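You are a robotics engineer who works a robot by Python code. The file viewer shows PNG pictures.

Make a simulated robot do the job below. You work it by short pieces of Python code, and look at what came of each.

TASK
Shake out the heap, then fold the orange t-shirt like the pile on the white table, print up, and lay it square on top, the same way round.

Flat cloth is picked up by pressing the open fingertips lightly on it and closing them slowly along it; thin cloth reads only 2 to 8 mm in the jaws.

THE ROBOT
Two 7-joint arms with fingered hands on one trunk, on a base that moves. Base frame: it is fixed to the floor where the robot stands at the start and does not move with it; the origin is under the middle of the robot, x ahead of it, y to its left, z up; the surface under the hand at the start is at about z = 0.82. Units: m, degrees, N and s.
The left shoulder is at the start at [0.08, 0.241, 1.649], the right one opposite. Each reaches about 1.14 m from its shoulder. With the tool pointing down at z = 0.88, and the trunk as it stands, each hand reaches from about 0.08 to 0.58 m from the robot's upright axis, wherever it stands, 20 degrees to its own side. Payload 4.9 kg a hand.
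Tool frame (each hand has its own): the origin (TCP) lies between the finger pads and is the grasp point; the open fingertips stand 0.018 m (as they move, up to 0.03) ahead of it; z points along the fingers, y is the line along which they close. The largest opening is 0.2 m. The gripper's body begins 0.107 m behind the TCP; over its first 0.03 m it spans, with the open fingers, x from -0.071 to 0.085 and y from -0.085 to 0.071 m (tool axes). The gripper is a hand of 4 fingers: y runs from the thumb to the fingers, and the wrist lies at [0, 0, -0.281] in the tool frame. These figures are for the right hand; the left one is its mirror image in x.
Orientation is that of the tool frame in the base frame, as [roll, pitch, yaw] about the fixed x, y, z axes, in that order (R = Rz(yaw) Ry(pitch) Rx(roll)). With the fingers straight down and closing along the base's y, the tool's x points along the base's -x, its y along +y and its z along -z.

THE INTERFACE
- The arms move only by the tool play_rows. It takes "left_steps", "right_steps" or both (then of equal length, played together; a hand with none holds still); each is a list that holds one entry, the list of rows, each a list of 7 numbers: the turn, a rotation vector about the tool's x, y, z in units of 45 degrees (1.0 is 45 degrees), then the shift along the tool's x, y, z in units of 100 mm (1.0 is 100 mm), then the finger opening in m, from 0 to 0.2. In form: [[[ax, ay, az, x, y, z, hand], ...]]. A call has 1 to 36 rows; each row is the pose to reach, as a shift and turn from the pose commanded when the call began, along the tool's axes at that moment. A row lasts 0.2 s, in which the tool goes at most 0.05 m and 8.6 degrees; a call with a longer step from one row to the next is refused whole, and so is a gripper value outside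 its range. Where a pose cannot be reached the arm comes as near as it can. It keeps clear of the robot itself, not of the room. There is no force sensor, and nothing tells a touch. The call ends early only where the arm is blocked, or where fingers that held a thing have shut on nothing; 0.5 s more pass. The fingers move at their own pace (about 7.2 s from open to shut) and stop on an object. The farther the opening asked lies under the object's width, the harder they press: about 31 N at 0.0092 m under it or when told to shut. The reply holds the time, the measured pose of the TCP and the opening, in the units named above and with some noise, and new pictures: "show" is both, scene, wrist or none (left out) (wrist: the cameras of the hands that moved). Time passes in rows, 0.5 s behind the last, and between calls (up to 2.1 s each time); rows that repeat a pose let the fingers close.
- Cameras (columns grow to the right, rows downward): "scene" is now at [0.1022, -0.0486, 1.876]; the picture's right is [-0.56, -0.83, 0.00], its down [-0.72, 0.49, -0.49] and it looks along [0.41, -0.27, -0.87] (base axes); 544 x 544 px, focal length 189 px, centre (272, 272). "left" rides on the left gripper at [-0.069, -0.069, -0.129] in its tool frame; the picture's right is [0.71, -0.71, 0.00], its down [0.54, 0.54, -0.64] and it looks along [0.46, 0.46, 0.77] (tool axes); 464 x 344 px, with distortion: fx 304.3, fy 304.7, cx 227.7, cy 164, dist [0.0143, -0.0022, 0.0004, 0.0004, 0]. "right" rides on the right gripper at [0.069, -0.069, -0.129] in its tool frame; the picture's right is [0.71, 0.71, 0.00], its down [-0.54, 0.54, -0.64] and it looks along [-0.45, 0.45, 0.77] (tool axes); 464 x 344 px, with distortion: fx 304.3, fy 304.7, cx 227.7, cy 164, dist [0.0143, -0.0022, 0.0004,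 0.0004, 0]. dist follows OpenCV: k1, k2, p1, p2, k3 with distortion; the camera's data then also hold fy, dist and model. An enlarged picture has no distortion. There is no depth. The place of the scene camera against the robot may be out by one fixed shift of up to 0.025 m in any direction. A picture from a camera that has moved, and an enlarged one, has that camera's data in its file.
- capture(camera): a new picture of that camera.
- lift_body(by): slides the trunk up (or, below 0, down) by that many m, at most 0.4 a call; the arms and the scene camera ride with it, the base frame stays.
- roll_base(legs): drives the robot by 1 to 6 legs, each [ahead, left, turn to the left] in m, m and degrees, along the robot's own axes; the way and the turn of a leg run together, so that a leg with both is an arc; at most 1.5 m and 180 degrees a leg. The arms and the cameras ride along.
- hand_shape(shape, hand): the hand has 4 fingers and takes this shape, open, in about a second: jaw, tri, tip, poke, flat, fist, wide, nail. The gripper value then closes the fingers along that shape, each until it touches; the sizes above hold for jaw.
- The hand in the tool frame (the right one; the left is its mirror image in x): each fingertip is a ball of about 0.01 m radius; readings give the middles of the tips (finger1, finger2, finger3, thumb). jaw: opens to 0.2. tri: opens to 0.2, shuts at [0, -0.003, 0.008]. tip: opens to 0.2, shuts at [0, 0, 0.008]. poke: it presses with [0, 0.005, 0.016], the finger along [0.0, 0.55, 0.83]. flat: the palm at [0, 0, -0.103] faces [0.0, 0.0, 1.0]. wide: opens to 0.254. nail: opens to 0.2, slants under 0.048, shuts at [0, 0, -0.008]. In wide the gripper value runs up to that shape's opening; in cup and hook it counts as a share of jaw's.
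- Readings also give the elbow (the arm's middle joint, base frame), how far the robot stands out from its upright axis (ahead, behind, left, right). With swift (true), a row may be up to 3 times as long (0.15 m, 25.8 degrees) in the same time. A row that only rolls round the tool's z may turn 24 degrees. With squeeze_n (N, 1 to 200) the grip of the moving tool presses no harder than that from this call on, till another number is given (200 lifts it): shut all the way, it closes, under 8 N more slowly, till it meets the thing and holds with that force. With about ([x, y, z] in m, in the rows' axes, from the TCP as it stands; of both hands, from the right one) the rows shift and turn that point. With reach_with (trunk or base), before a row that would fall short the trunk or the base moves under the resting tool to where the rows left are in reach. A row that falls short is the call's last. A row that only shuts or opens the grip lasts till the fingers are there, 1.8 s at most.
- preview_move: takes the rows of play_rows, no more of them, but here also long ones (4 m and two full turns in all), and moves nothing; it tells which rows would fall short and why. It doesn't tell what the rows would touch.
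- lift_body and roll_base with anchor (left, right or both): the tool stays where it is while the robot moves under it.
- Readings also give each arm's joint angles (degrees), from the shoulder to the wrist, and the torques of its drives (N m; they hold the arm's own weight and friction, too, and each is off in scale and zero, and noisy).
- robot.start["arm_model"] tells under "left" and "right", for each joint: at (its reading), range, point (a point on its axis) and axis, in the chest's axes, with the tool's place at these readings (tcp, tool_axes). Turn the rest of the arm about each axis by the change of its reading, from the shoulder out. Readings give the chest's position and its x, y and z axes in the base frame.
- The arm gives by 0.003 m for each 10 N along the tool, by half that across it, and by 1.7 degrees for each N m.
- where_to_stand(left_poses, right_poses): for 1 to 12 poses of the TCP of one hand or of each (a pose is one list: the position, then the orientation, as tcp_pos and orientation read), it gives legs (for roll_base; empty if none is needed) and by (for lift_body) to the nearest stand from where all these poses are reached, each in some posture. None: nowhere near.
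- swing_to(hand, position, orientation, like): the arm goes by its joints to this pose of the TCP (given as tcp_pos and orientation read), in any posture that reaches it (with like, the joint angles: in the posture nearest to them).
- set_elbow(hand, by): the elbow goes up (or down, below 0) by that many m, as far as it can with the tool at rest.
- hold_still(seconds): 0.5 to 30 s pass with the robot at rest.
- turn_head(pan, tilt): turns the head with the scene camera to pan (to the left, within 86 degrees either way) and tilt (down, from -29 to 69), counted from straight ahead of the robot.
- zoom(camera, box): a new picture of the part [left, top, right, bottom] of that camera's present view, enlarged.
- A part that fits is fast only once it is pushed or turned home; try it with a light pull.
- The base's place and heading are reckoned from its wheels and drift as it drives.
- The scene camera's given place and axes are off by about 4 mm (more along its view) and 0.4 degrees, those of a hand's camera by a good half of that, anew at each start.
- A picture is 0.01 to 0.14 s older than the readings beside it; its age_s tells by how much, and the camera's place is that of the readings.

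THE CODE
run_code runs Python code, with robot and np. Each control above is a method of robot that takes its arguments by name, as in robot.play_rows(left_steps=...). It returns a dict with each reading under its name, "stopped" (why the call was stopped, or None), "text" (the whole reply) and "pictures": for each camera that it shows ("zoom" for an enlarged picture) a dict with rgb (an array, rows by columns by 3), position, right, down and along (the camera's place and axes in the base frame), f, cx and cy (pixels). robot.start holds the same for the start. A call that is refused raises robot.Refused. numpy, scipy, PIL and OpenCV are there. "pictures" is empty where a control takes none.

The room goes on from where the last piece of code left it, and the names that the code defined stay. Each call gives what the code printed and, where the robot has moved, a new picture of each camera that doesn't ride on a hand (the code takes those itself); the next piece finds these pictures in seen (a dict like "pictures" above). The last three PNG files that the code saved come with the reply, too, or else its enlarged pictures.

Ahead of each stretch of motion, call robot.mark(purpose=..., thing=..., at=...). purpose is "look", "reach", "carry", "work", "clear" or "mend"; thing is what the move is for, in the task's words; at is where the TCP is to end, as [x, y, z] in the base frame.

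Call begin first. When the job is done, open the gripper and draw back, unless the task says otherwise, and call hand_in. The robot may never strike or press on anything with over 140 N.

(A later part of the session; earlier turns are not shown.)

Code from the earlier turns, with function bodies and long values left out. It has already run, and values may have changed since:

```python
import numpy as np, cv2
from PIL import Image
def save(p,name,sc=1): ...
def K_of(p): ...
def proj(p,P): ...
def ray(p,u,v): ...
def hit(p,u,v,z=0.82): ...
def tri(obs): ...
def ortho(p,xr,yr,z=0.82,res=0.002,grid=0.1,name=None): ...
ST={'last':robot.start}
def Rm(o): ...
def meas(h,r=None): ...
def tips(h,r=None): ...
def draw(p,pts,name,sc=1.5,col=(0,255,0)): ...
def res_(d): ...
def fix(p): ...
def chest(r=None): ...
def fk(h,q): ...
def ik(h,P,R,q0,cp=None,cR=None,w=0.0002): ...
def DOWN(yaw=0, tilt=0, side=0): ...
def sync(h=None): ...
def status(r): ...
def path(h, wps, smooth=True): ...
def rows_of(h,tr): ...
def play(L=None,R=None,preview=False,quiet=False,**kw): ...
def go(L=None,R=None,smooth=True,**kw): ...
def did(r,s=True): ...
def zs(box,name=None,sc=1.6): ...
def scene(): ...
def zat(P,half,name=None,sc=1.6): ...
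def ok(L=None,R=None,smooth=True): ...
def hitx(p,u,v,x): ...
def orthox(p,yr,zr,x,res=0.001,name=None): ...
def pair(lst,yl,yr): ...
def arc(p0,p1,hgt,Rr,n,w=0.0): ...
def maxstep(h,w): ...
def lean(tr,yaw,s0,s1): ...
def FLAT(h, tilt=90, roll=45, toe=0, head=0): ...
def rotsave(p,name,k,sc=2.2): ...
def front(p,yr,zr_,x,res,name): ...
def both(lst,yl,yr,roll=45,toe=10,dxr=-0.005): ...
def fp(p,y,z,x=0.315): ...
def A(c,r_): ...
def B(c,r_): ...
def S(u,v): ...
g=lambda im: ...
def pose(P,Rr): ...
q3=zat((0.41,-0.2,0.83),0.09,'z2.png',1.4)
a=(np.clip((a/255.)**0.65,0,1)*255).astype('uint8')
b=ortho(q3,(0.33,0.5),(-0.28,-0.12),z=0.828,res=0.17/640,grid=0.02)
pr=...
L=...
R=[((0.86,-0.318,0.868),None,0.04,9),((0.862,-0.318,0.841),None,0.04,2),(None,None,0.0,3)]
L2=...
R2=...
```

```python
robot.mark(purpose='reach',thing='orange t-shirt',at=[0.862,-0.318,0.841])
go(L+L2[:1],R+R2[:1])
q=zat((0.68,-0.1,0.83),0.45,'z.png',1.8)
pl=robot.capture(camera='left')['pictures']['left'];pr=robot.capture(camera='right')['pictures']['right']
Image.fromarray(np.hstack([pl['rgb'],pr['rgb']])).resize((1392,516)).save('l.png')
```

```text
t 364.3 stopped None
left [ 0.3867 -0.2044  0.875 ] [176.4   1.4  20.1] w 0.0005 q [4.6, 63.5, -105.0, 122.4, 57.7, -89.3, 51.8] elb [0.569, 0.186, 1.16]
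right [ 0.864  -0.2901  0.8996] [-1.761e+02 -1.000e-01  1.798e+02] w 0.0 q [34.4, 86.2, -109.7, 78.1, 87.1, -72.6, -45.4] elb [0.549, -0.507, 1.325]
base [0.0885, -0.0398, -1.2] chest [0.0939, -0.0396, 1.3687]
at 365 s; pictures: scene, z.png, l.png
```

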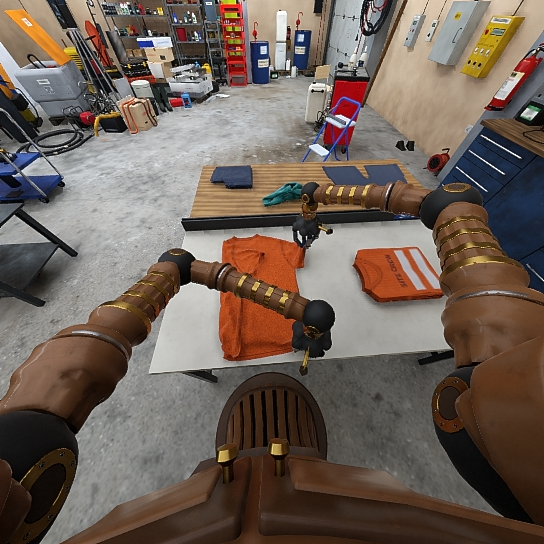

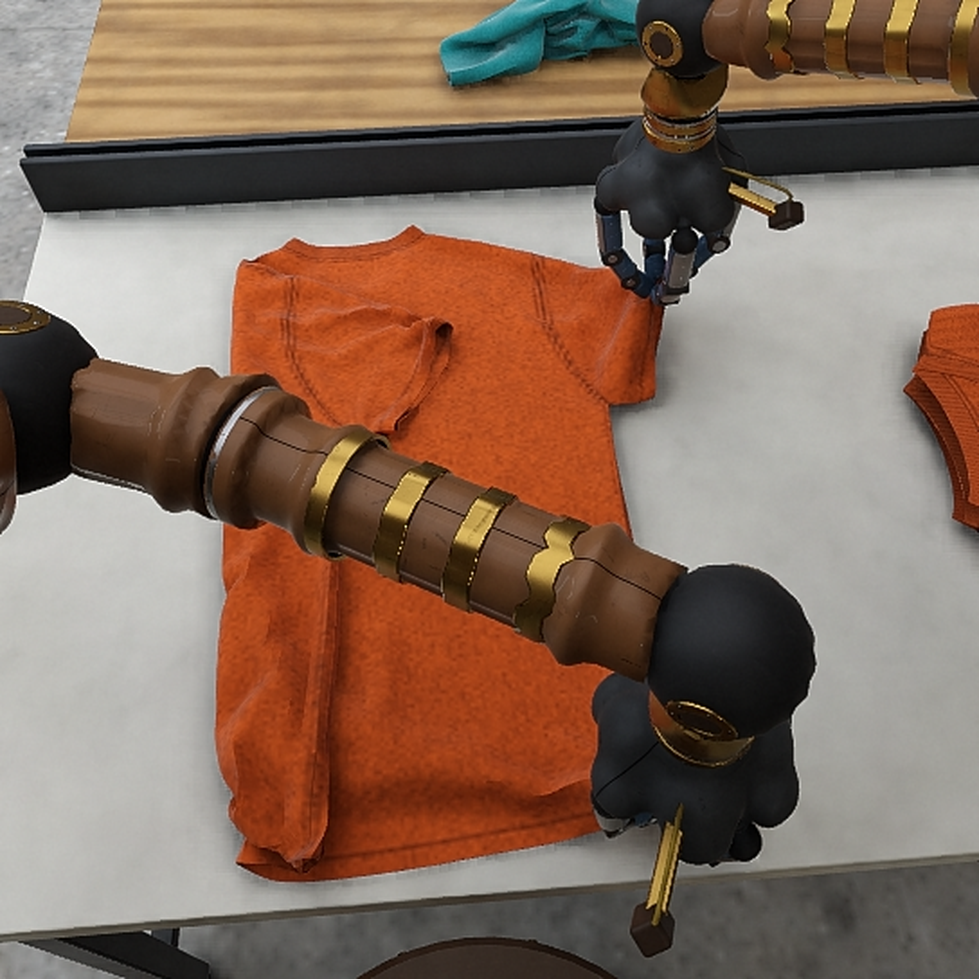

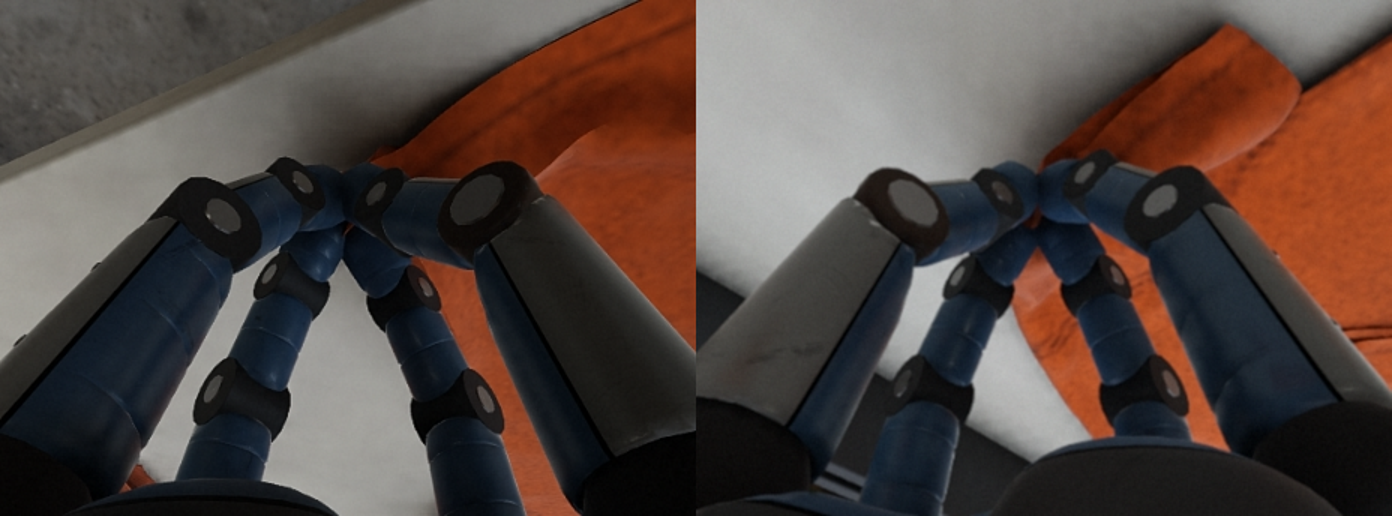

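```python
robot.mark(purpose='work',thing='orange t-shirt',at=[0.868,0.005,0.872])
go(L2[1:],R2[1:])
q=zat((0.68,-0.05,0.83),0.45,'z.png',1.8)
pl=robot.capture(camera='left')['pictures']['left'];pr=robot.capture(camera='right')['pictures']['right']
Image.fromarray(np.hstack([pl['rgb'],pr['rgb']])).resize((1392,516)).save('l.png')
ortho(q,(0.28,1.12),(-0.48,0.42),z=0.828,res=0.001,grid=0.05,name='o.png');
```

```text
t 368.5 stopped None
left [ 0.3804 -0.1088  0.8612] [151.7   9.9  17.8] w 0.0005 q [41.4, 63.0, -129.3, 139.8, 32.3, -61.2, 42.8] elb [0.487, 0.427, 1.143]
right [0.8695 0.0074 0.8703] [-1.500e+02 -1.000e-01 -1.798e+02] w 0.0 q [-21.3, 77.0, -112.4, 23.6, 84.2, -90.7, -42.6] elb [0.555, -0.095, 1.254]
base [0.0886, -0.0398, -1.2] chest [0.0937, -0.0365, 1.3698]
at 369 s; pictures: scene, z.png, l.png, o.png
```

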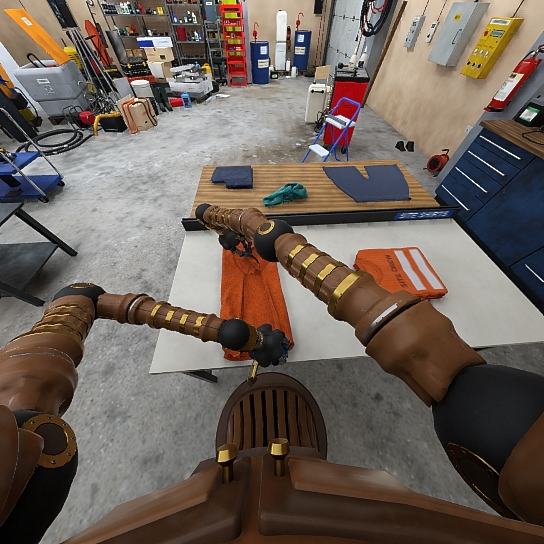

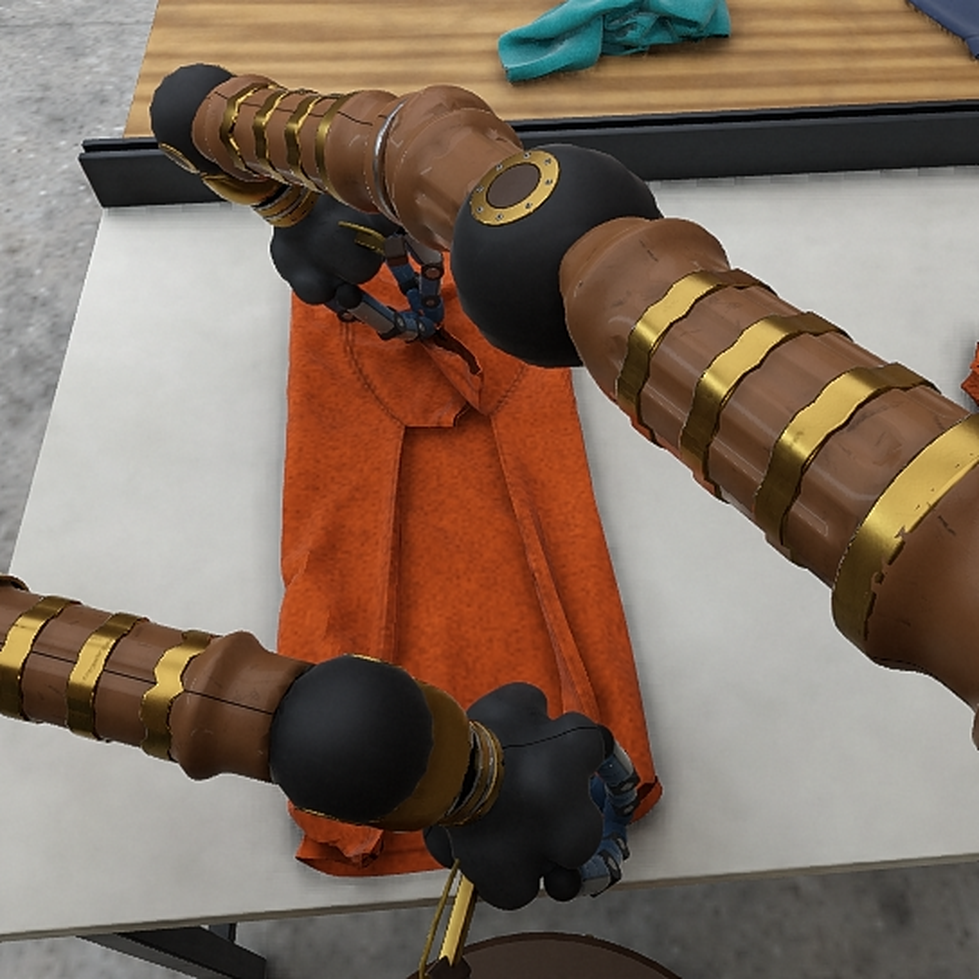

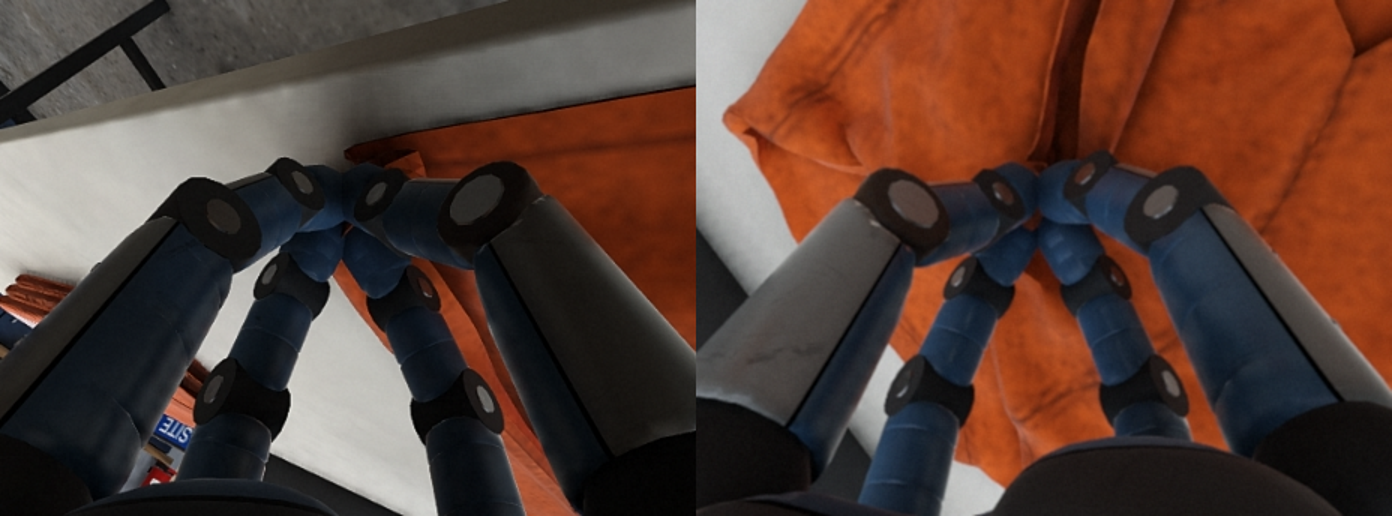

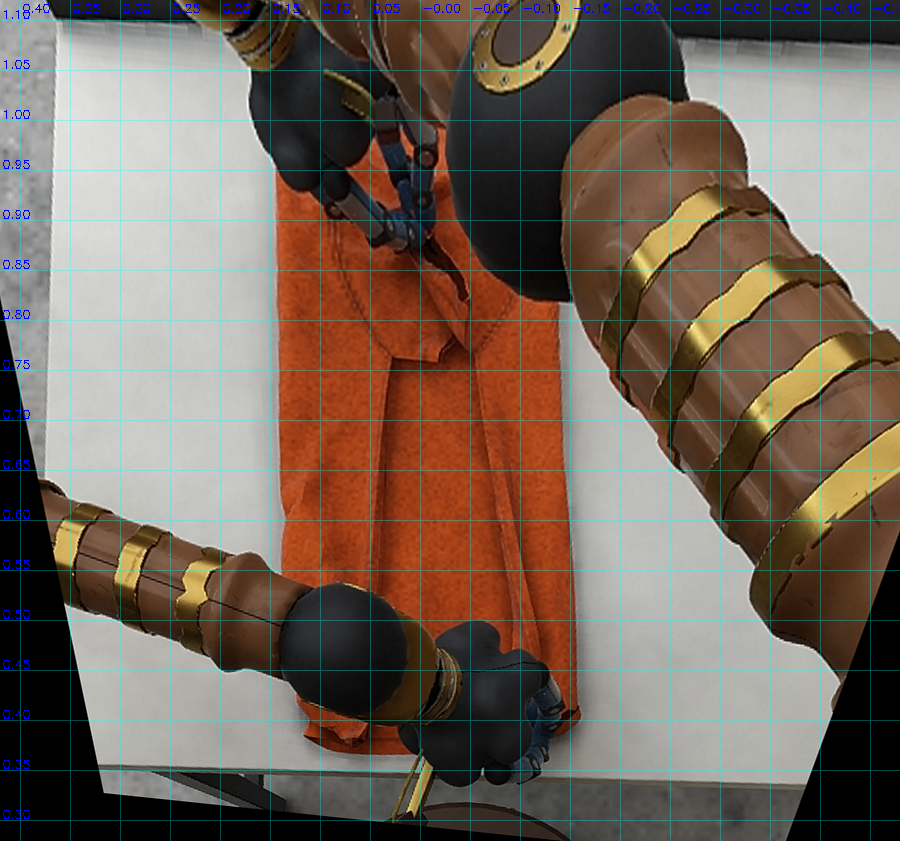

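```python
a=ortho(pr,(0.7,1.08),(-0.2,0.2),z=0.83,res=0.0006,grid=0.025);a=(np.clip((a/255.)**0.7,0,1)*255).astype('uint8')
b=ortho(pl,(0.33,0.71),(-0.25,0.05),z=0.83,res=0.0006,grid=0.025);b=(np.clip((b/255.)**0.6,0,1)*255).astype('uint8')
n=min(len(a),len(b));Image.fromarray(np.hstack([a[:n],b[:n]])).save('o.png')
q2=zat((0.83,-0.02,0.84),0.12,'z.png',1.6)
```

```text
at 369 s; pictures: o.png, z.png
```

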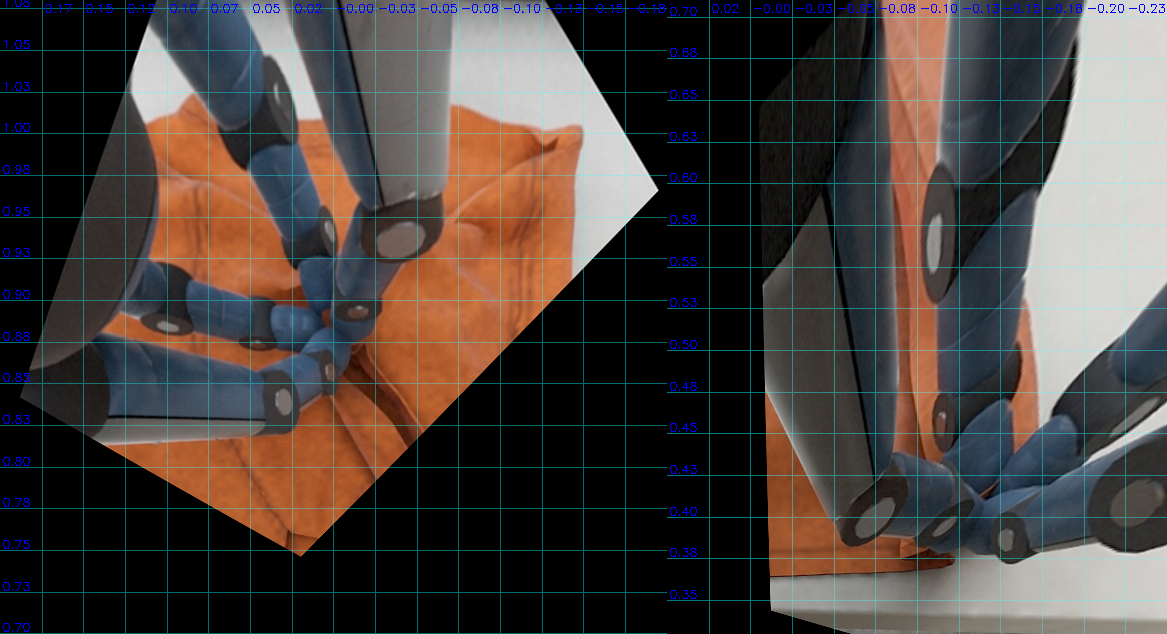

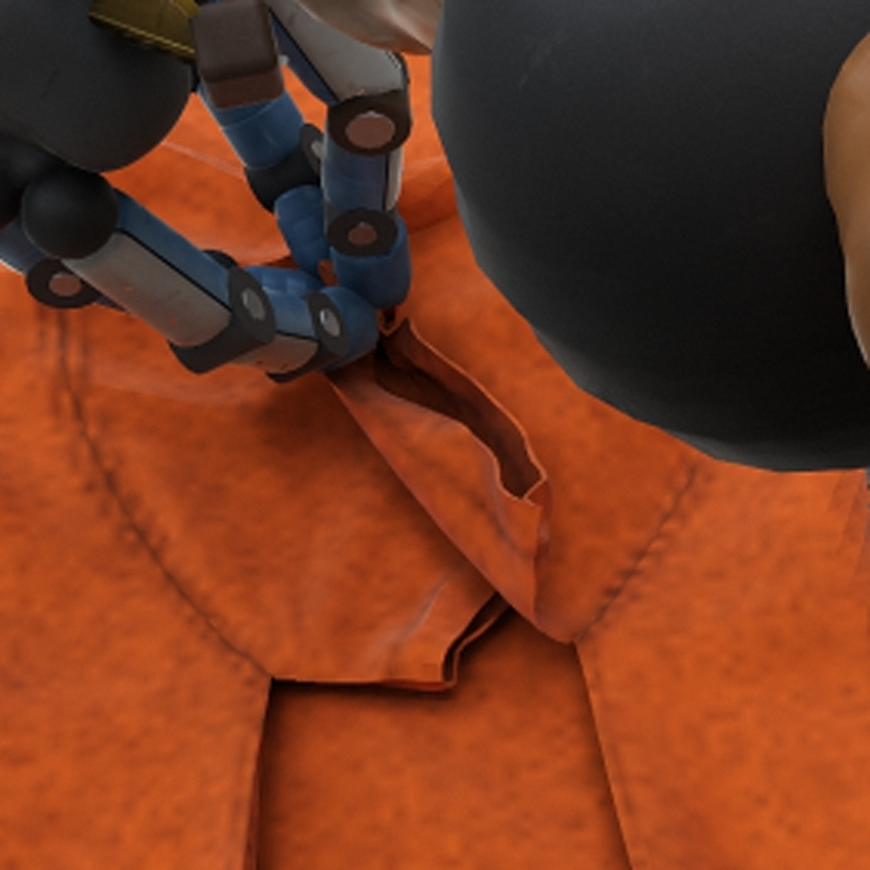

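```python
L=[((0.379,-0.085,0.866),None,0.0,2),((0.378,-0.066,0.86),None,0.0,3)]
R=[((0.868,0.018,0.869),DOWN(0,0,-27),0.0,5)]
if ok(L,R):
    go(L,R)
    q=zat((0.68,-0.05,0.83),0.45)
    pl=robot.capture(camera='left')['pictures']['left'];pr=robot.capture(camera='right')['pictures']['right']
    Image.fromarray(np.hstack([pl['rgb'],pr['rgb']])).resize((1392,516)).save('l.png')
    ortho(q,(0.28,1.12),(-0.3,0.3),z=0.828,res=0.0008,grid=0.05,name='o.png');
```

```text
every row is in reach
left fingertips at the last pose, as now bent (base frame): [[0.37, -0.073, 0.853], [0.382, -0.078, 0.855], [0.392, -0.068, 0.852], [0.375, -0.062, 0.848]]
right fingertips at the last pose, as now bent (base frame): [[0.856, 0.015, 0.859], [0.868, 0.026, 0.853], [0.88, 0.015, 0.859], [0.868, 0.005, 0.865]]
t 370.5 stopped None
left [ 0.3783 -0.067   0.8596] [151.7   9.9  17.8] w 0.0005 q [47.5, 66.7, -133.8, 142.3, 31.2, -57.5, 40.8] elb [0.468, 0.47, 1.166]
right [0.8695 0.02   0.8671] [-1.529e+02 -1.000e-01 -1.798e+02] w 0.0 q [-20.7, 77.1, -110.9, 24.9, 84.6, -89.1, -42.2] elb [0.558, -0.099, 1.256]
base [0.0886, -0.0398, -1.2] chest [0.0938, -0.0364, 1.3698]
at 371 s; pictures: scene, l.png, o.png
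```

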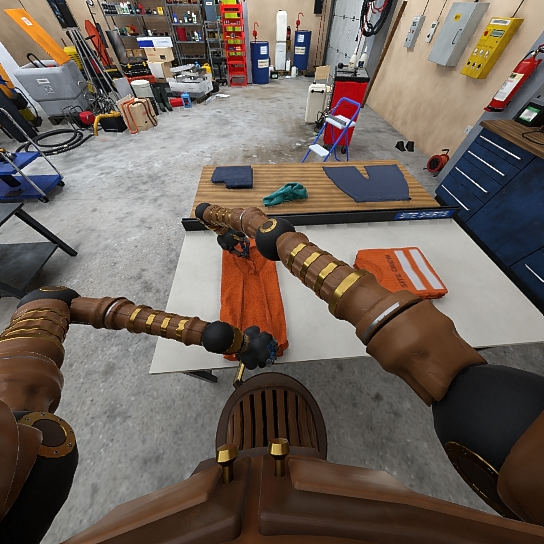

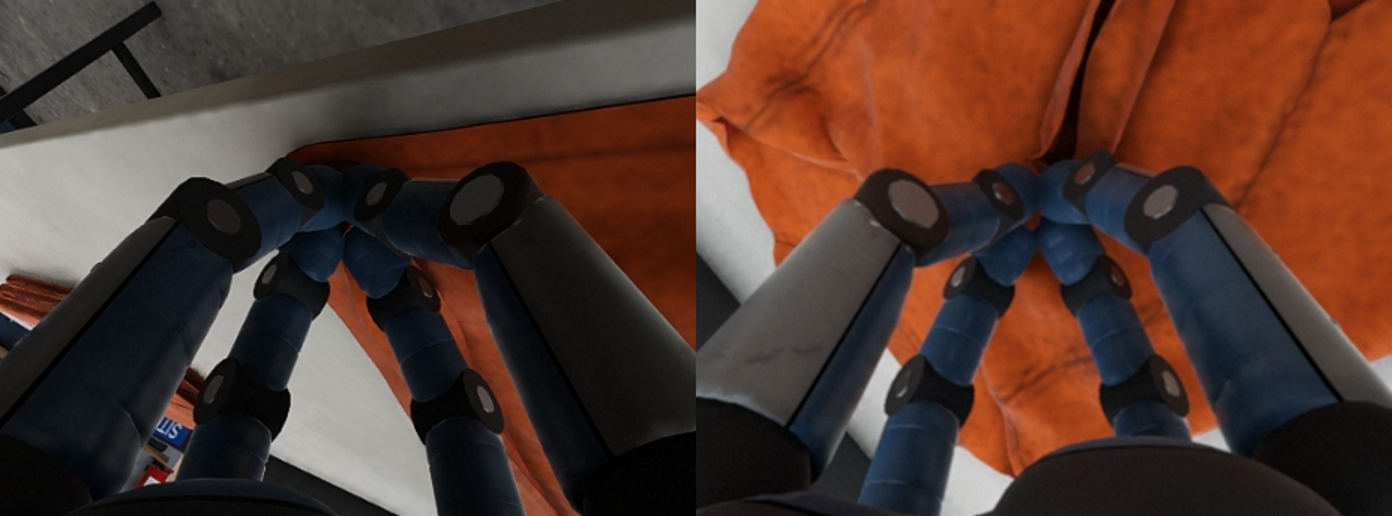

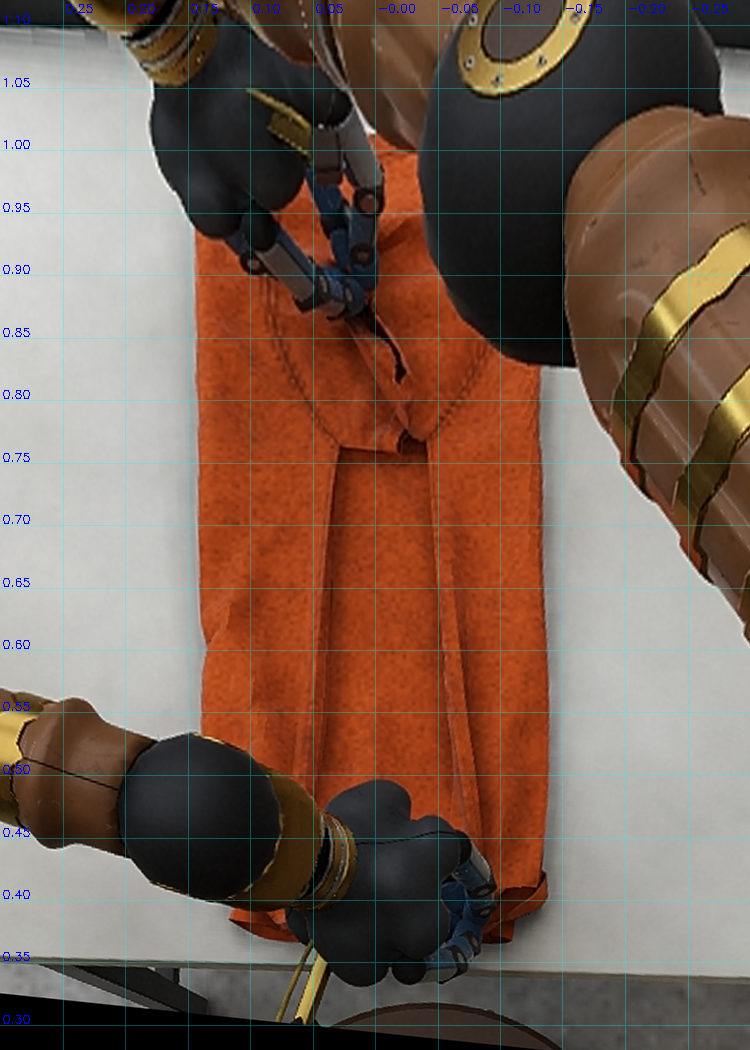

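```python
L=[((0.378,-0.06,0.861),None,0.03,3),((0.382,-0.052,0.90),DOWN(200,0,-20),0.04,3),((0.50,0.04,0.95),DOWN(190,0,-5),0.04,5),((0.64,0.19,0.97),DOWN(180,0,0),0.04,6)]
R=[((0.868,0.024,0.872),None,0.03,3),((0.868,0.026,0.915),DOWN(0,0,-18),0.04,3),((0.85,-0.03,0.935),DOWN(0,0,-5),0.04,4),((0.835,-0.085,0.915),DOWN(0,0,0),0.04,4)]
print(maxstep('left',L),maxstep('right',R))
if ok(L,R) and max(maxstep('left',L),maxstep('right',R))<0.0499:
    robot.mark(purpose='clear',thing='orange t-shirt',at=[0.835,-0.085,0.915])
    go(L,R)
    q=zat((0.68,-0.0,0.83),0.42,'z.png',1.8)
    pl=robot.capture(camera='left')['pictures']['left'];pr=robot.capture(camera='right')['pictures']['right']
    Image.fromarray(np.hstack([pl['rgb'],pr['rgb']])).resize((1392,516)).save('l.png')
    ortho(q,(0.28,1.12),(-0.3,0.3),z=0.828,res=0.0008,grid=0.05,name='o.png');
```

```text
0.03925420671630735 0.019834312485681703
every row is in reach
left fingertips at the last pose, as now bent (base frame): [[0.632, 0.19, 0.961], [0.641, 0.181, 0.96], [0.654, 0.187, 0.963], [0.64, 0.2, 0.962]]
right fingertips at the last pose, as now bent (base frame): [[0.823, -0.083, 0.905], [0.835, -0.071, 0.904], [0.847, -0.083, 0.905], [0.835, -0.095, 0.905]]
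t 375.3 stopped None
left [0.6404 0.1893 0.9695] [-1.798e+02  0.000e+00 -1.000e-01] w 0.0398 q [53.8, 97.9, -112.0, 124.1, 83.7, -67.5, -19.0] elb [0.471, 0.532, 1.416]
right [ 0.8352 -0.0851  0.914 ] [-1.8e+02 -1.0e-01  1.8e+02] w 0.0406 q [20.1, 85.2, -106.5, 79.4, 88.1, -72.8, -30.7] elb [0.592, -0.404, 1.321]
base [0.0886, -0.0398, -1.2] chest [0.0945, -0.037, 1.3697]
at 375 s; pictures: scene, z.png, l.png, o.png
```

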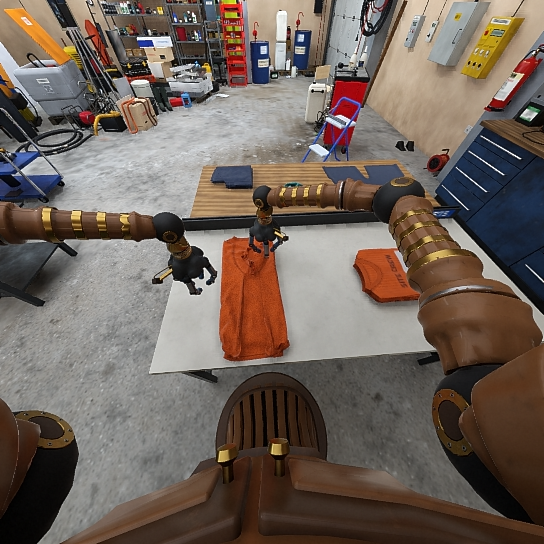

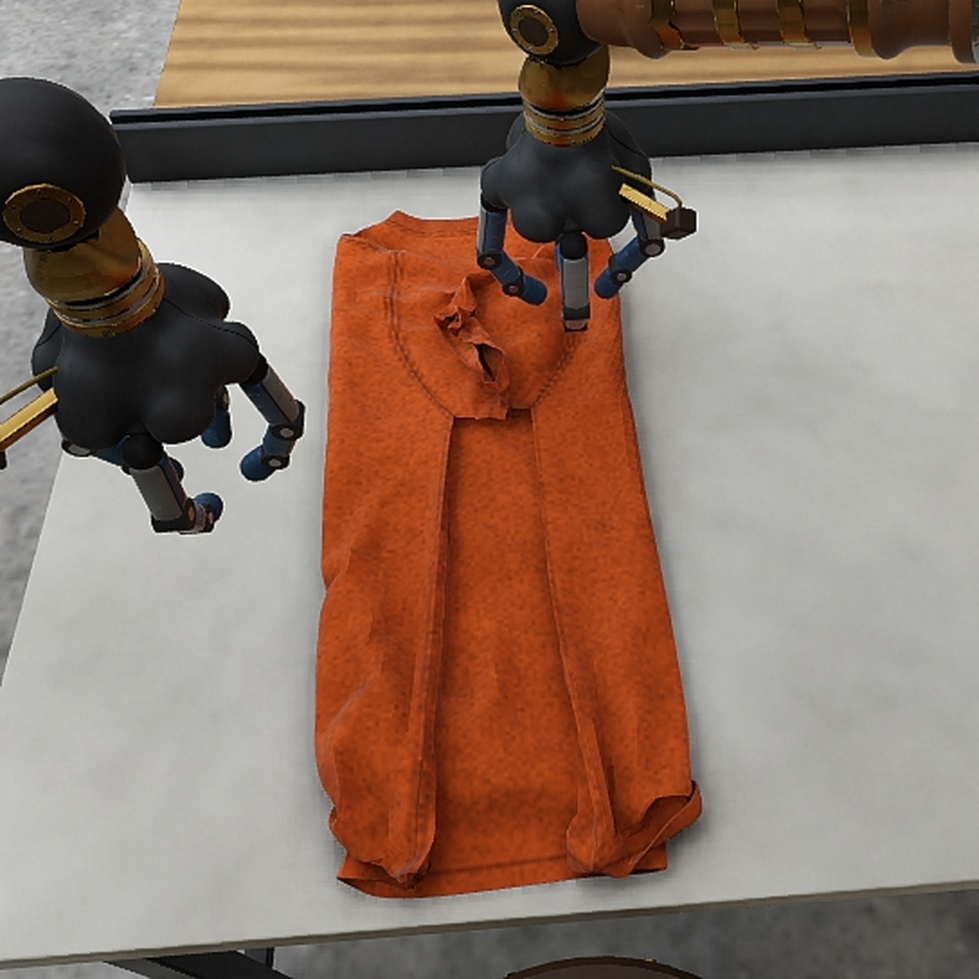

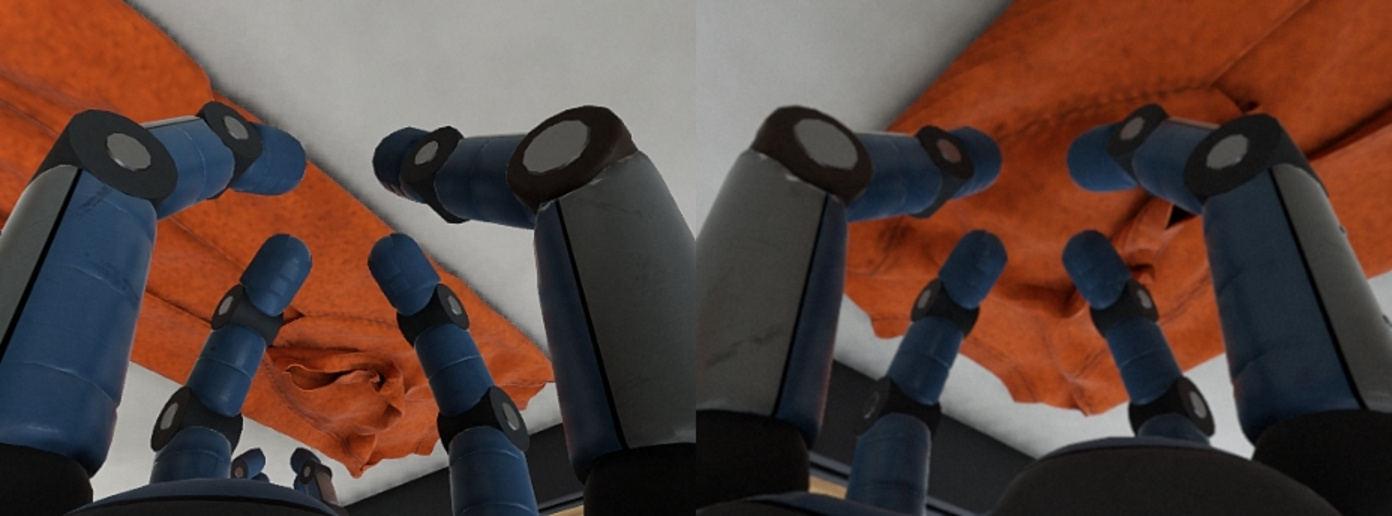

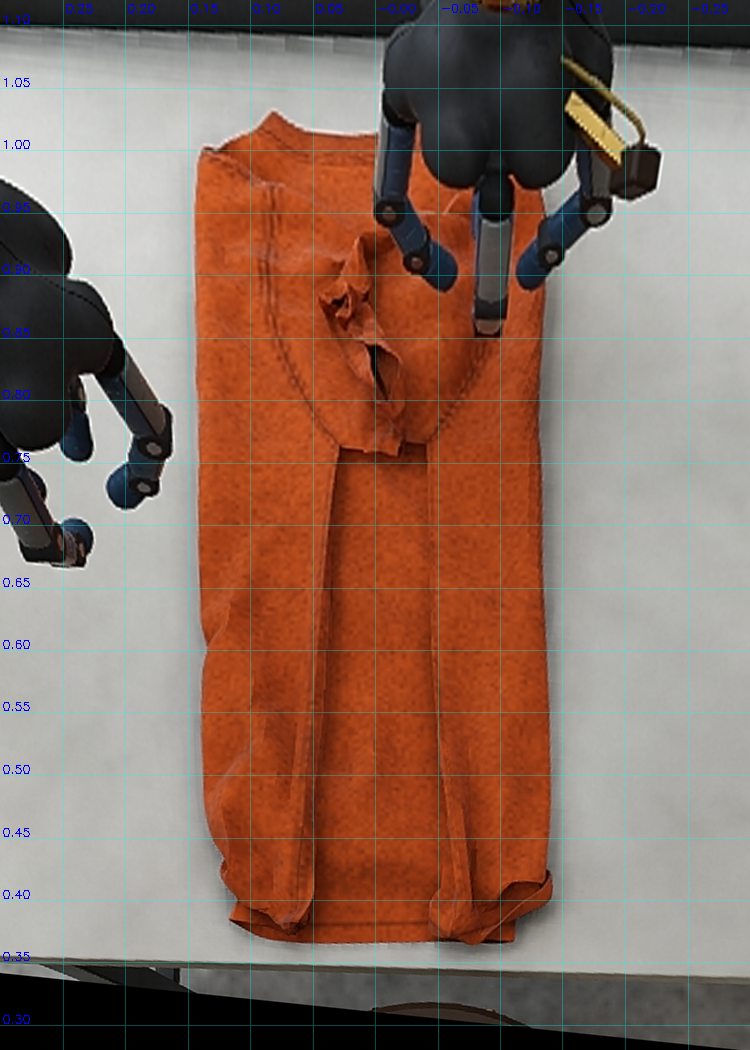

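```python
R=[((0.858,-0.055,0.866),DOWN(-20,0),0.055,4),((0.835,0.005,0.862),None,0.055,3),((0.805,0.08,0.858),None,0.055,4),((0.82,0.07,0.91),None,0.04,3),((0.90,-0.06,0.935),DOWN(-8,0),0.04,4),((0.965,-0.125,0.905),DOWN(0,0),0.04,4)]
L=[((0.66,0.23,0.97),None,0.04,12),((0.80,0.22,0.95),None,0.04,4),((0.965,0.135,0.905),None,0.04,6)]
print(maxstep('left',L),maxstep('right',R))
tl,tr=path('left',L),path('right',R);print(np.round([np.linalg.norm(a[0][:2]-b[0][:2]) for a,b in zip(tl,tr)],2))
print(ok(L,R))
```

```text
0.045591495497747575 0.04825952685925698
[0.35 0.35 0.35 0.35 0.33 0.31 0.29 0.27 0.24 0.22 0.21 0.21 0.2  0.19
 0.19 0.21 0.25 0.27 0.27 0.27 0.27 0.26]
every row is in reach
left fingertips at the last pose, as now bent (base frame): [[0.935, 0.134, 0.897], [0.965, 0.104, 0.897], [0.994, 0.134, 0.897], [0.965, 0.164, 0.897]]
right fingertips at the last pose, as now bent (base frame): [[0.935, -0.125, 0.896], [0.965, -0.095, 0.896], [0.995, -0.125, 0.896], [0.965, -0.155, 0.896]]
True
at 375 s; pictures: scene
```

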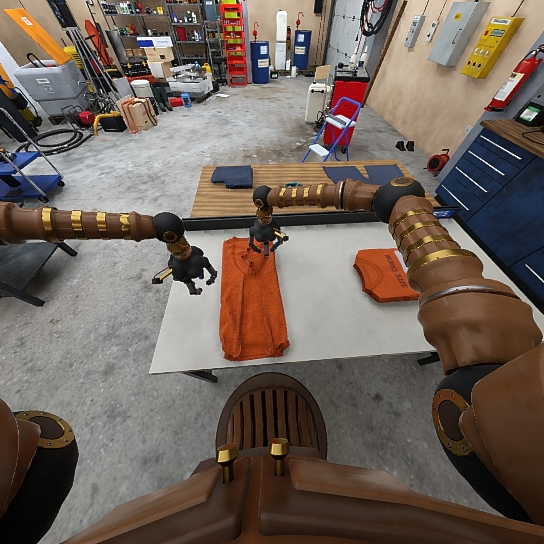

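```python
L=[((0.69,0.30,0.97),None,0.04,12),((0.81,0.275,0.955),None,0.04,4),((0.965,0.135,0.905),None,0.04,7)]
tl,tr=path('left',L),path('right',R);print(maxstep('left',L),np.round([np.linalg.norm(a[0][:2]-b[0][:2]) for a,b in zip(tl,tr)],2))
if ok(L,R) and maxstep('left',L)<0.0499:
    robot.mark(purpose='work',thing='orange t-shirt',at=[0.965,-0.125,0.905])
    go(L,R)
    q=zat((0.75,-0.0,0.83),0.36,'z.png',1.8)
    pl=robot.capture(camera='left')['pictures']['left'];pr=robot.capture(camera='right')['pictures']['right']
    Image.fromarray(np.hstack([pl['rgb'],pr['rgb']])).resize((1392,516)).save('l.png')
    ortho(q,(0.7,1.08),(-0.22,0.22),z=0.832,res=0.0005,grid=0.02,name='o.png');
```

```text
0.038189265708682626 [0.36 0.37 0.37 0.38 0.37 0.35 0.33 0.31 0.28 0.26 0.25 0.25 0.25 0.24
 0.24 0.27 0.3  0.31 0.31 0.31 0.3  0.29]
every row is in reach
left fingertips at the last pose, as now bent (base frame): [[0.935, 0.134, 0.897], [0.965, 0.104, 0.897], [0.994, 0.134, 0.897], [0.965, 0.164, 0.897]]
right fingertips at the last pose, as now bent (base frame): [[0.935, -0.125, 0.896], [0.965, -0.095, 0.896], [0.995, -0.125, 0.896], [0.965, -0.155, 0.896]]
t 381.3 stopped None
left [0.9656 0.1337 0.9051] [-1.798e+02  0.000e+00 -1.000e-01] w 0.0398 q [20.4, 84.1, -107.5, 52.1, 95.8, -72.3, -57.3] elb [0.603, 0.311, 1.311]
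right [ 0.9648 -0.1255  0.9042] [179.8   0.2 179.9] w 0.0398 q [9.4, 81.3, -102.0, 44.4, 92.3, -74.8, -55.2] elb [0.604, -0.32, 1.293]
base [0.0886, -0.0398, -1.2] chest [0.0962, -0.0379, 1.3695]
at 381 s; pictures: scene, z.png, l.png, o.png
```

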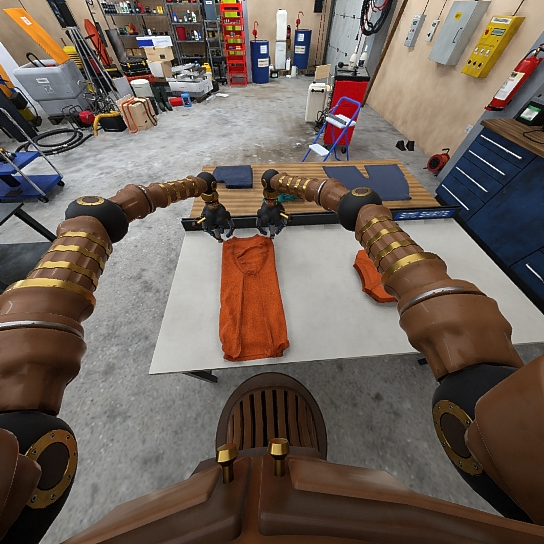

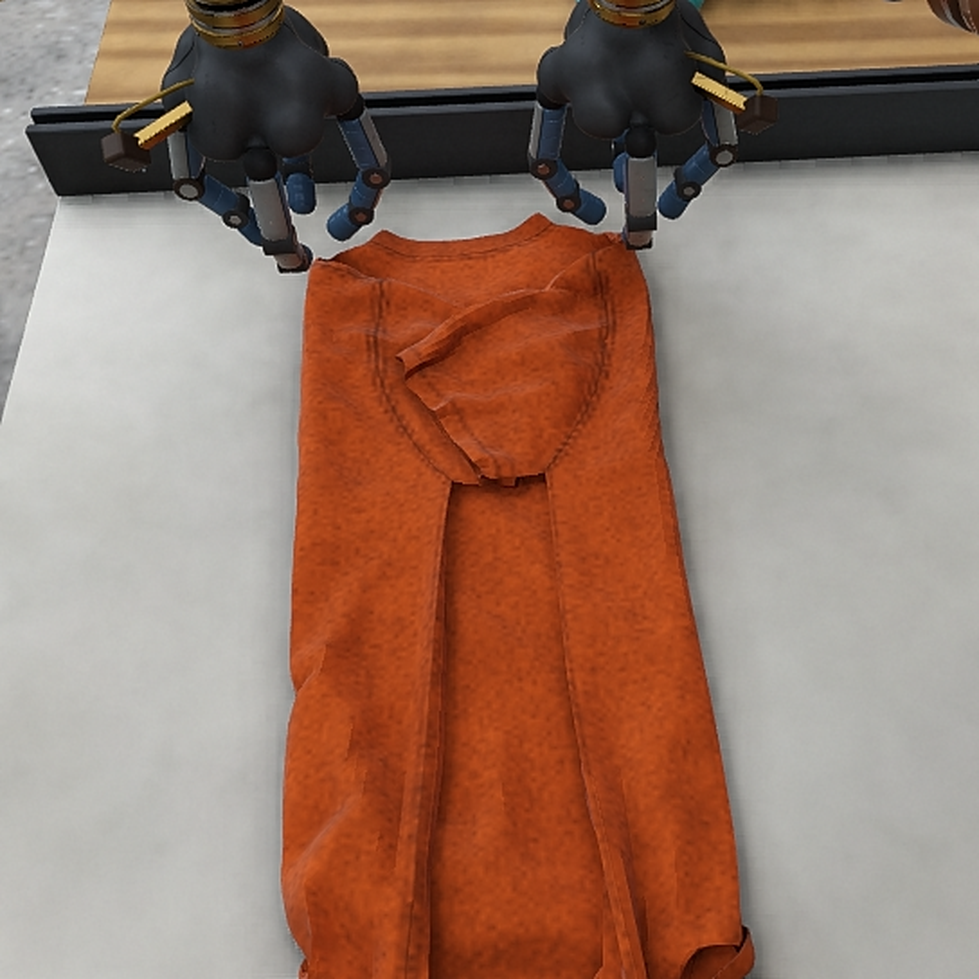

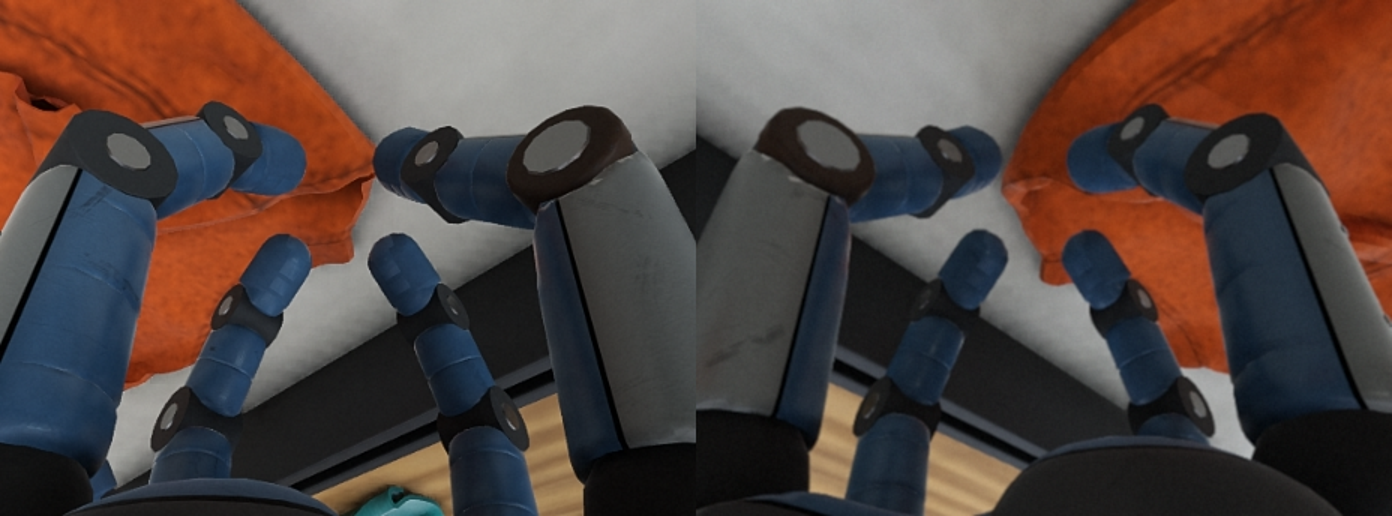

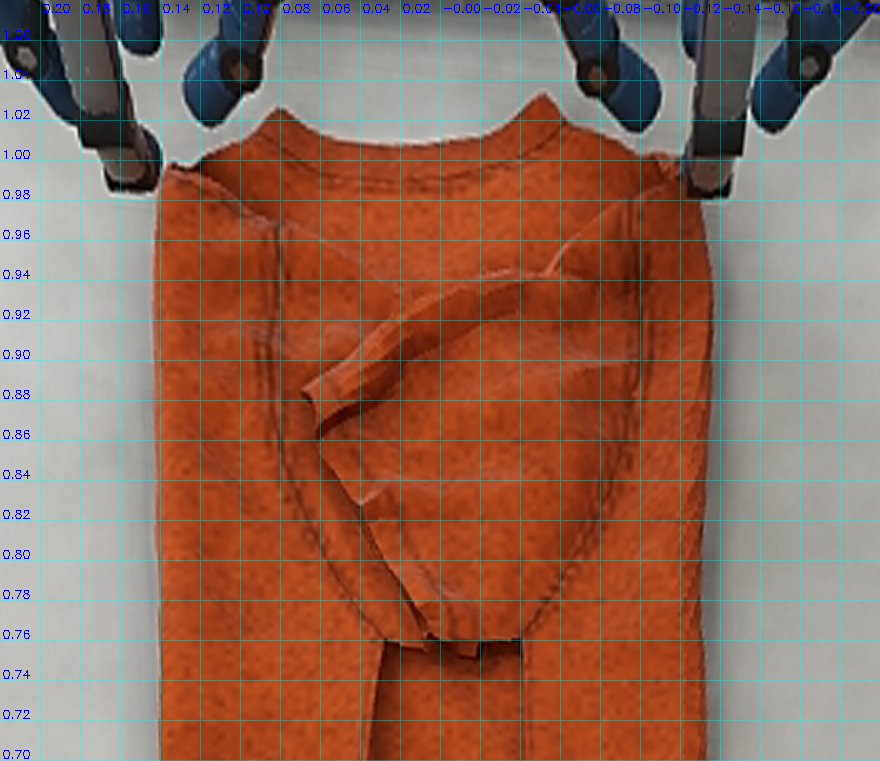

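```python
qL=np.array(ST['last']['left_joint angles'],float);qR=np.array(ST['last']['right_joint angles'],float)
print(tri([(q,317/1.8,262/1.8),(pl,372/1.5,172/1.5)]))
for bx,cz in [(0.09,1.37),(-0.33,1.37),(-0.37,1.37),(-0.37,1.30)]:
    cp=np.array([bx+0.005,-0.035,cz]);print(bx,cz)
    ql,qr=qL,qR
    for x,z,t in [(0.72,1.11,40),(0.53,0.98,52),(0.335,0.872,65),(0.335,0.87,75)]:
        if bx>0 and x<0.7: continue
        ql,e,el=ik('left',(x,0.122,z),DOWN(180,t),ql,cp);qr,e2,er=ik('right',(x,-0.112,z),DOWN(0,t),qr,cp);print('  ',x,z,t,e,ql,el,e2,qr,er)
    if bx<0:
        for x,z,t in [(0.30,0.825,88),(0.32,0.835,88)]:
            ql,e,el=ik('left',(x,0.10,z),FLAT('left',t,45,10),ql,cp);qr,e2,er=ik('right',(x,-0.10,z),FLAT('right',t,45,10),qr,cp);print('  F',x,z,t,e,ql,el,e2,qr,er)
```

```text
(array([0.98874844, 0.13233164, 0.83848673]), [np.float64(0.0015683088166525323), np.float64(0.0015683088166527903)])
0.09 1.37
   0.72 1.11 40 0.0 [ 51.8  81.6 -93.7 138.5  41.9 -91.   -5.1] [0.475 0.531 1.302] 0.0 [ 40.3  80.4 -92.6 135.1  41.4 -96.7   0.5] [ 0.532 -0.526  1.296]
-0.33 1.37
   0.72 1.11 40 0.0 [  19.8   94.1 -105.8   56.6   72.9  -48.9  -41.4] [0.183 0.323 1.392] 0.0 [  13.2   92.1 -102.5   52.6   69.1  -52.3  -38.9] [ 0.194 -0.335  1.38 ]
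   0.53 0.98 52 0.0 [  41.4   76.7 -106.6  101.9   19.7  -62.1   -5.6] [0.1   0.466 1.256] 0.0 [  32.8   76.9 -106.2   99.1   20.2  -66.1   -1.3] [ 0.135 -0.473  1.26 ]
   0.335 0.872 65 0.0 [  53.6   62.8 -131.5  118.6  -23.2  -76.5   12.9] [0.003 0.501 1.141] 0.0 [  39.7   63.2 -129.1  115.6  -18.4  -84.7   17.9] [ 0.068 -0.496  1.148]
   0.335 0.87 75 0.0 [  53.3   60.  -135.8  114.2  -37.6  -78.8   19. ] [-0.005  0.491  1.12 ] 0.0 [  38.2   60.8 -133.4  111.2  -30.9  -88.3   23.1] [ 0.064 -0.482  1.13 ]
  F 0.3 0.825 88 0.0 [  56.3   53.6 -145.   102.3  -64.5  -74.1  -13.3] [-0.042  0.479  1.077] 0.0 [  36.    57.3 -145.   100.4  -51.8  -88.8   -9.3] [ 0.054 -0.464  1.103]
  F 0.32 0.835 88 0.0 [  55.5   54.5 -142.7  102.2  -63.   -72.5  -13.6] [-0.034  0.479  1.084] 0.0 [  35.7   58.7 -143.3  100.3  -50.5  -87.1   -9.3] [ 0.061 -0.466  1.112]
-0.37 1.37
   0.72 1.11 40 0.0 [  12.4   92.4 -107.1   40.1   81.8  -46.6  -53.1] [0.155 0.267 1.378] 0.0 [   4.9   90.6 -103.8   33.9   78.4  -49.   -51.6] [ 0.158 -0.27   1.367]
   0.53 0.98 52 0.0 [  38.9   75.1 -103.5   94.8   21.5  -58.9  -10.2] [0.069 0.448 1.246] 0.0 [  30.6   75.6 -103.3   91.9   21.6  -62.5   -5.7] [ 0.101 -0.457  1.252]
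   0.335 0.872 65 0.0 [  53.9   60.5 -126.4  114.1  -21.5  -71.4    8.9] [-0.041  0.494  1.128] 0.0 [  40.5   61.7 -124.7  111.2  -17.5  -79.4   14.3] [ 0.023 -0.495  1.139]
   0.335 0.87 75 0.0 [  54.2   57.5 -130.5  110.   -36.7  -72.7   15.9] [-0.052  0.485  1.107] 0.0 [  39.5   59.2 -128.9  107.   -30.8  -82.2   20.3] [ 0.017 -0.483  1.121]
  F 0.3 0.825 88 0.0 [  44.6   59.8 -144.9   98.7  -55.8  -79.8   -6.3] [-0.01   0.452  1.116] 0.0 [  29.3   61.9 -145.    96.7  -45.1  -89.5   -3.4] [ 0.052 -0.437  1.132]
  F 0.32 0.835 88 0.0 [  44.    61.  -143.    98.4  -54.5  -78.2   -6.3] [-0.003  0.452  1.124] 0.0 [  29.1   63.3 -143.6   96.4  -44.   -87.7   -3.2] [ 0.058 -0.438  1.142]
-0.37 1.3
   0.72 1.11 40 0.0 [  12.7   96.9 -105.1   40.6   84.4  -50.9  -55.3] [0.152 0.269 1.344] 0.0 [   5.3   95.1 -102.    34.5   80.6  -53.3  -53.7] [ 0.157 -0.273  1.333]
   0.53 0.98 52 0.0 [  39.3   81.6 -101.2   98.7   28.3  -61.5  -10.8] [0.077 0.458 1.227] 0.0 [  31.2   81.8 -101.    95.9   28.2  -65.2   -6.8] [ 0.108 -0.466  1.231]
   0.335 0.872 65 0.0 [  53.    66.6 -122.8  121.9  -14.6  -76.     7. ] [-0.021  0.509  1.102] 0.0 [  39.9   67.9 -121.4  118.8  -10.9  -83.7   12.7] [ 0.044 -0.506  1.115]
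   0.335 0.87 75 0.0 [  53.3   63.7 -127.6  118.6  -30.1  -77.1   12.7] [-0.031  0.502  1.079] 0.0 [  39.    65.7 -126.4  115.6  -24.6  -86.5   17.9] [ 0.04  -0.497  1.096]
  F 0.3 0.825 88 0.0 [  42.8   68.2 -144.7  109.5  -49.6  -84.5   -8.9] [0.022 0.465 1.103] 0.0 [  28.1   70.3 -144.9  107.5  -39.7  -93.9   -5.2] [ 0.082 -0.444  1.12 ]
  F 0.32 0.835 88 0.0 [  42.3   69.5 -142.9  108.9  -48.1  -82.7   -8.7] [0.028 0.465 1.113] 0.0 [  28.1   71.8 -143.5  107.   -38.4  -91.9   -4.9] [ 0.087 -0.446  1.131]
at 381 s; pictures: none, as the robot has not moved
```

```python
yl,yr=0.122,-0.112
L,R=pair([(0.974,0.868,0,0.04,3),(0.974,0.842,0,0.04,2),(0.974,0.842,0,0.0,3),(0.945,0.90,8,0.0,4)],yl,yr)
if ok(L,R):
    robot.mark(purpose='reach',thing='orange t-shirt',at=[0.974,yl,0.842])
    go(L,R)
    q=zat((0.85,-0.0,0.86),0.26,'z.png',1.8)
    pl=robot.capture(camera='left')['pictures']['left'];pr=robot.capture(camera='right')['pictures']['right']
    Image.fromarray(np.hstack([pl['rgb'],pr['rgb']])).resize((1392,516)).save('l.png')
```

```text
every row is in reach
left fingertips at the last pose, as now bent (base frame): [[0.917, 0.121, 0.888], [0.946, 0.091, 0.892], [0.975, 0.121, 0.896], [0.946, 0.151, 0.892]]
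right fingertips at the last pose, as now bent (base frame): [[0.916, -0.112, 0.887], [0.946, -0.082, 0.891], [0.974, -0.112, 0.895], [0.946, -0.142, 0.891]]
t 386.4 stopped None
left [0.9458 0.1211 0.9002] [-1.799e+02 -7.700e+00 -1.000e-01] w 0.0026 q [26.1, 87.1, -111.7, 69.0, 89.0, -63.1, -44.1] elb [0.591, 0.356, 1.33]
right [ 0.9445 -0.1126  0.8986] [179.9   7.9 179.8] w 0.001 q [15.9, 83.8, -106.9, 63.1, 85.5, -66.6, -40.7] elb [0.599, -0.372, 1.307]
base [0.0885, -0.0398, -1.2] chest [0.0965, -0.0378, 1.3677]
at 387 s; pictures: scene, z.png, l.png
```

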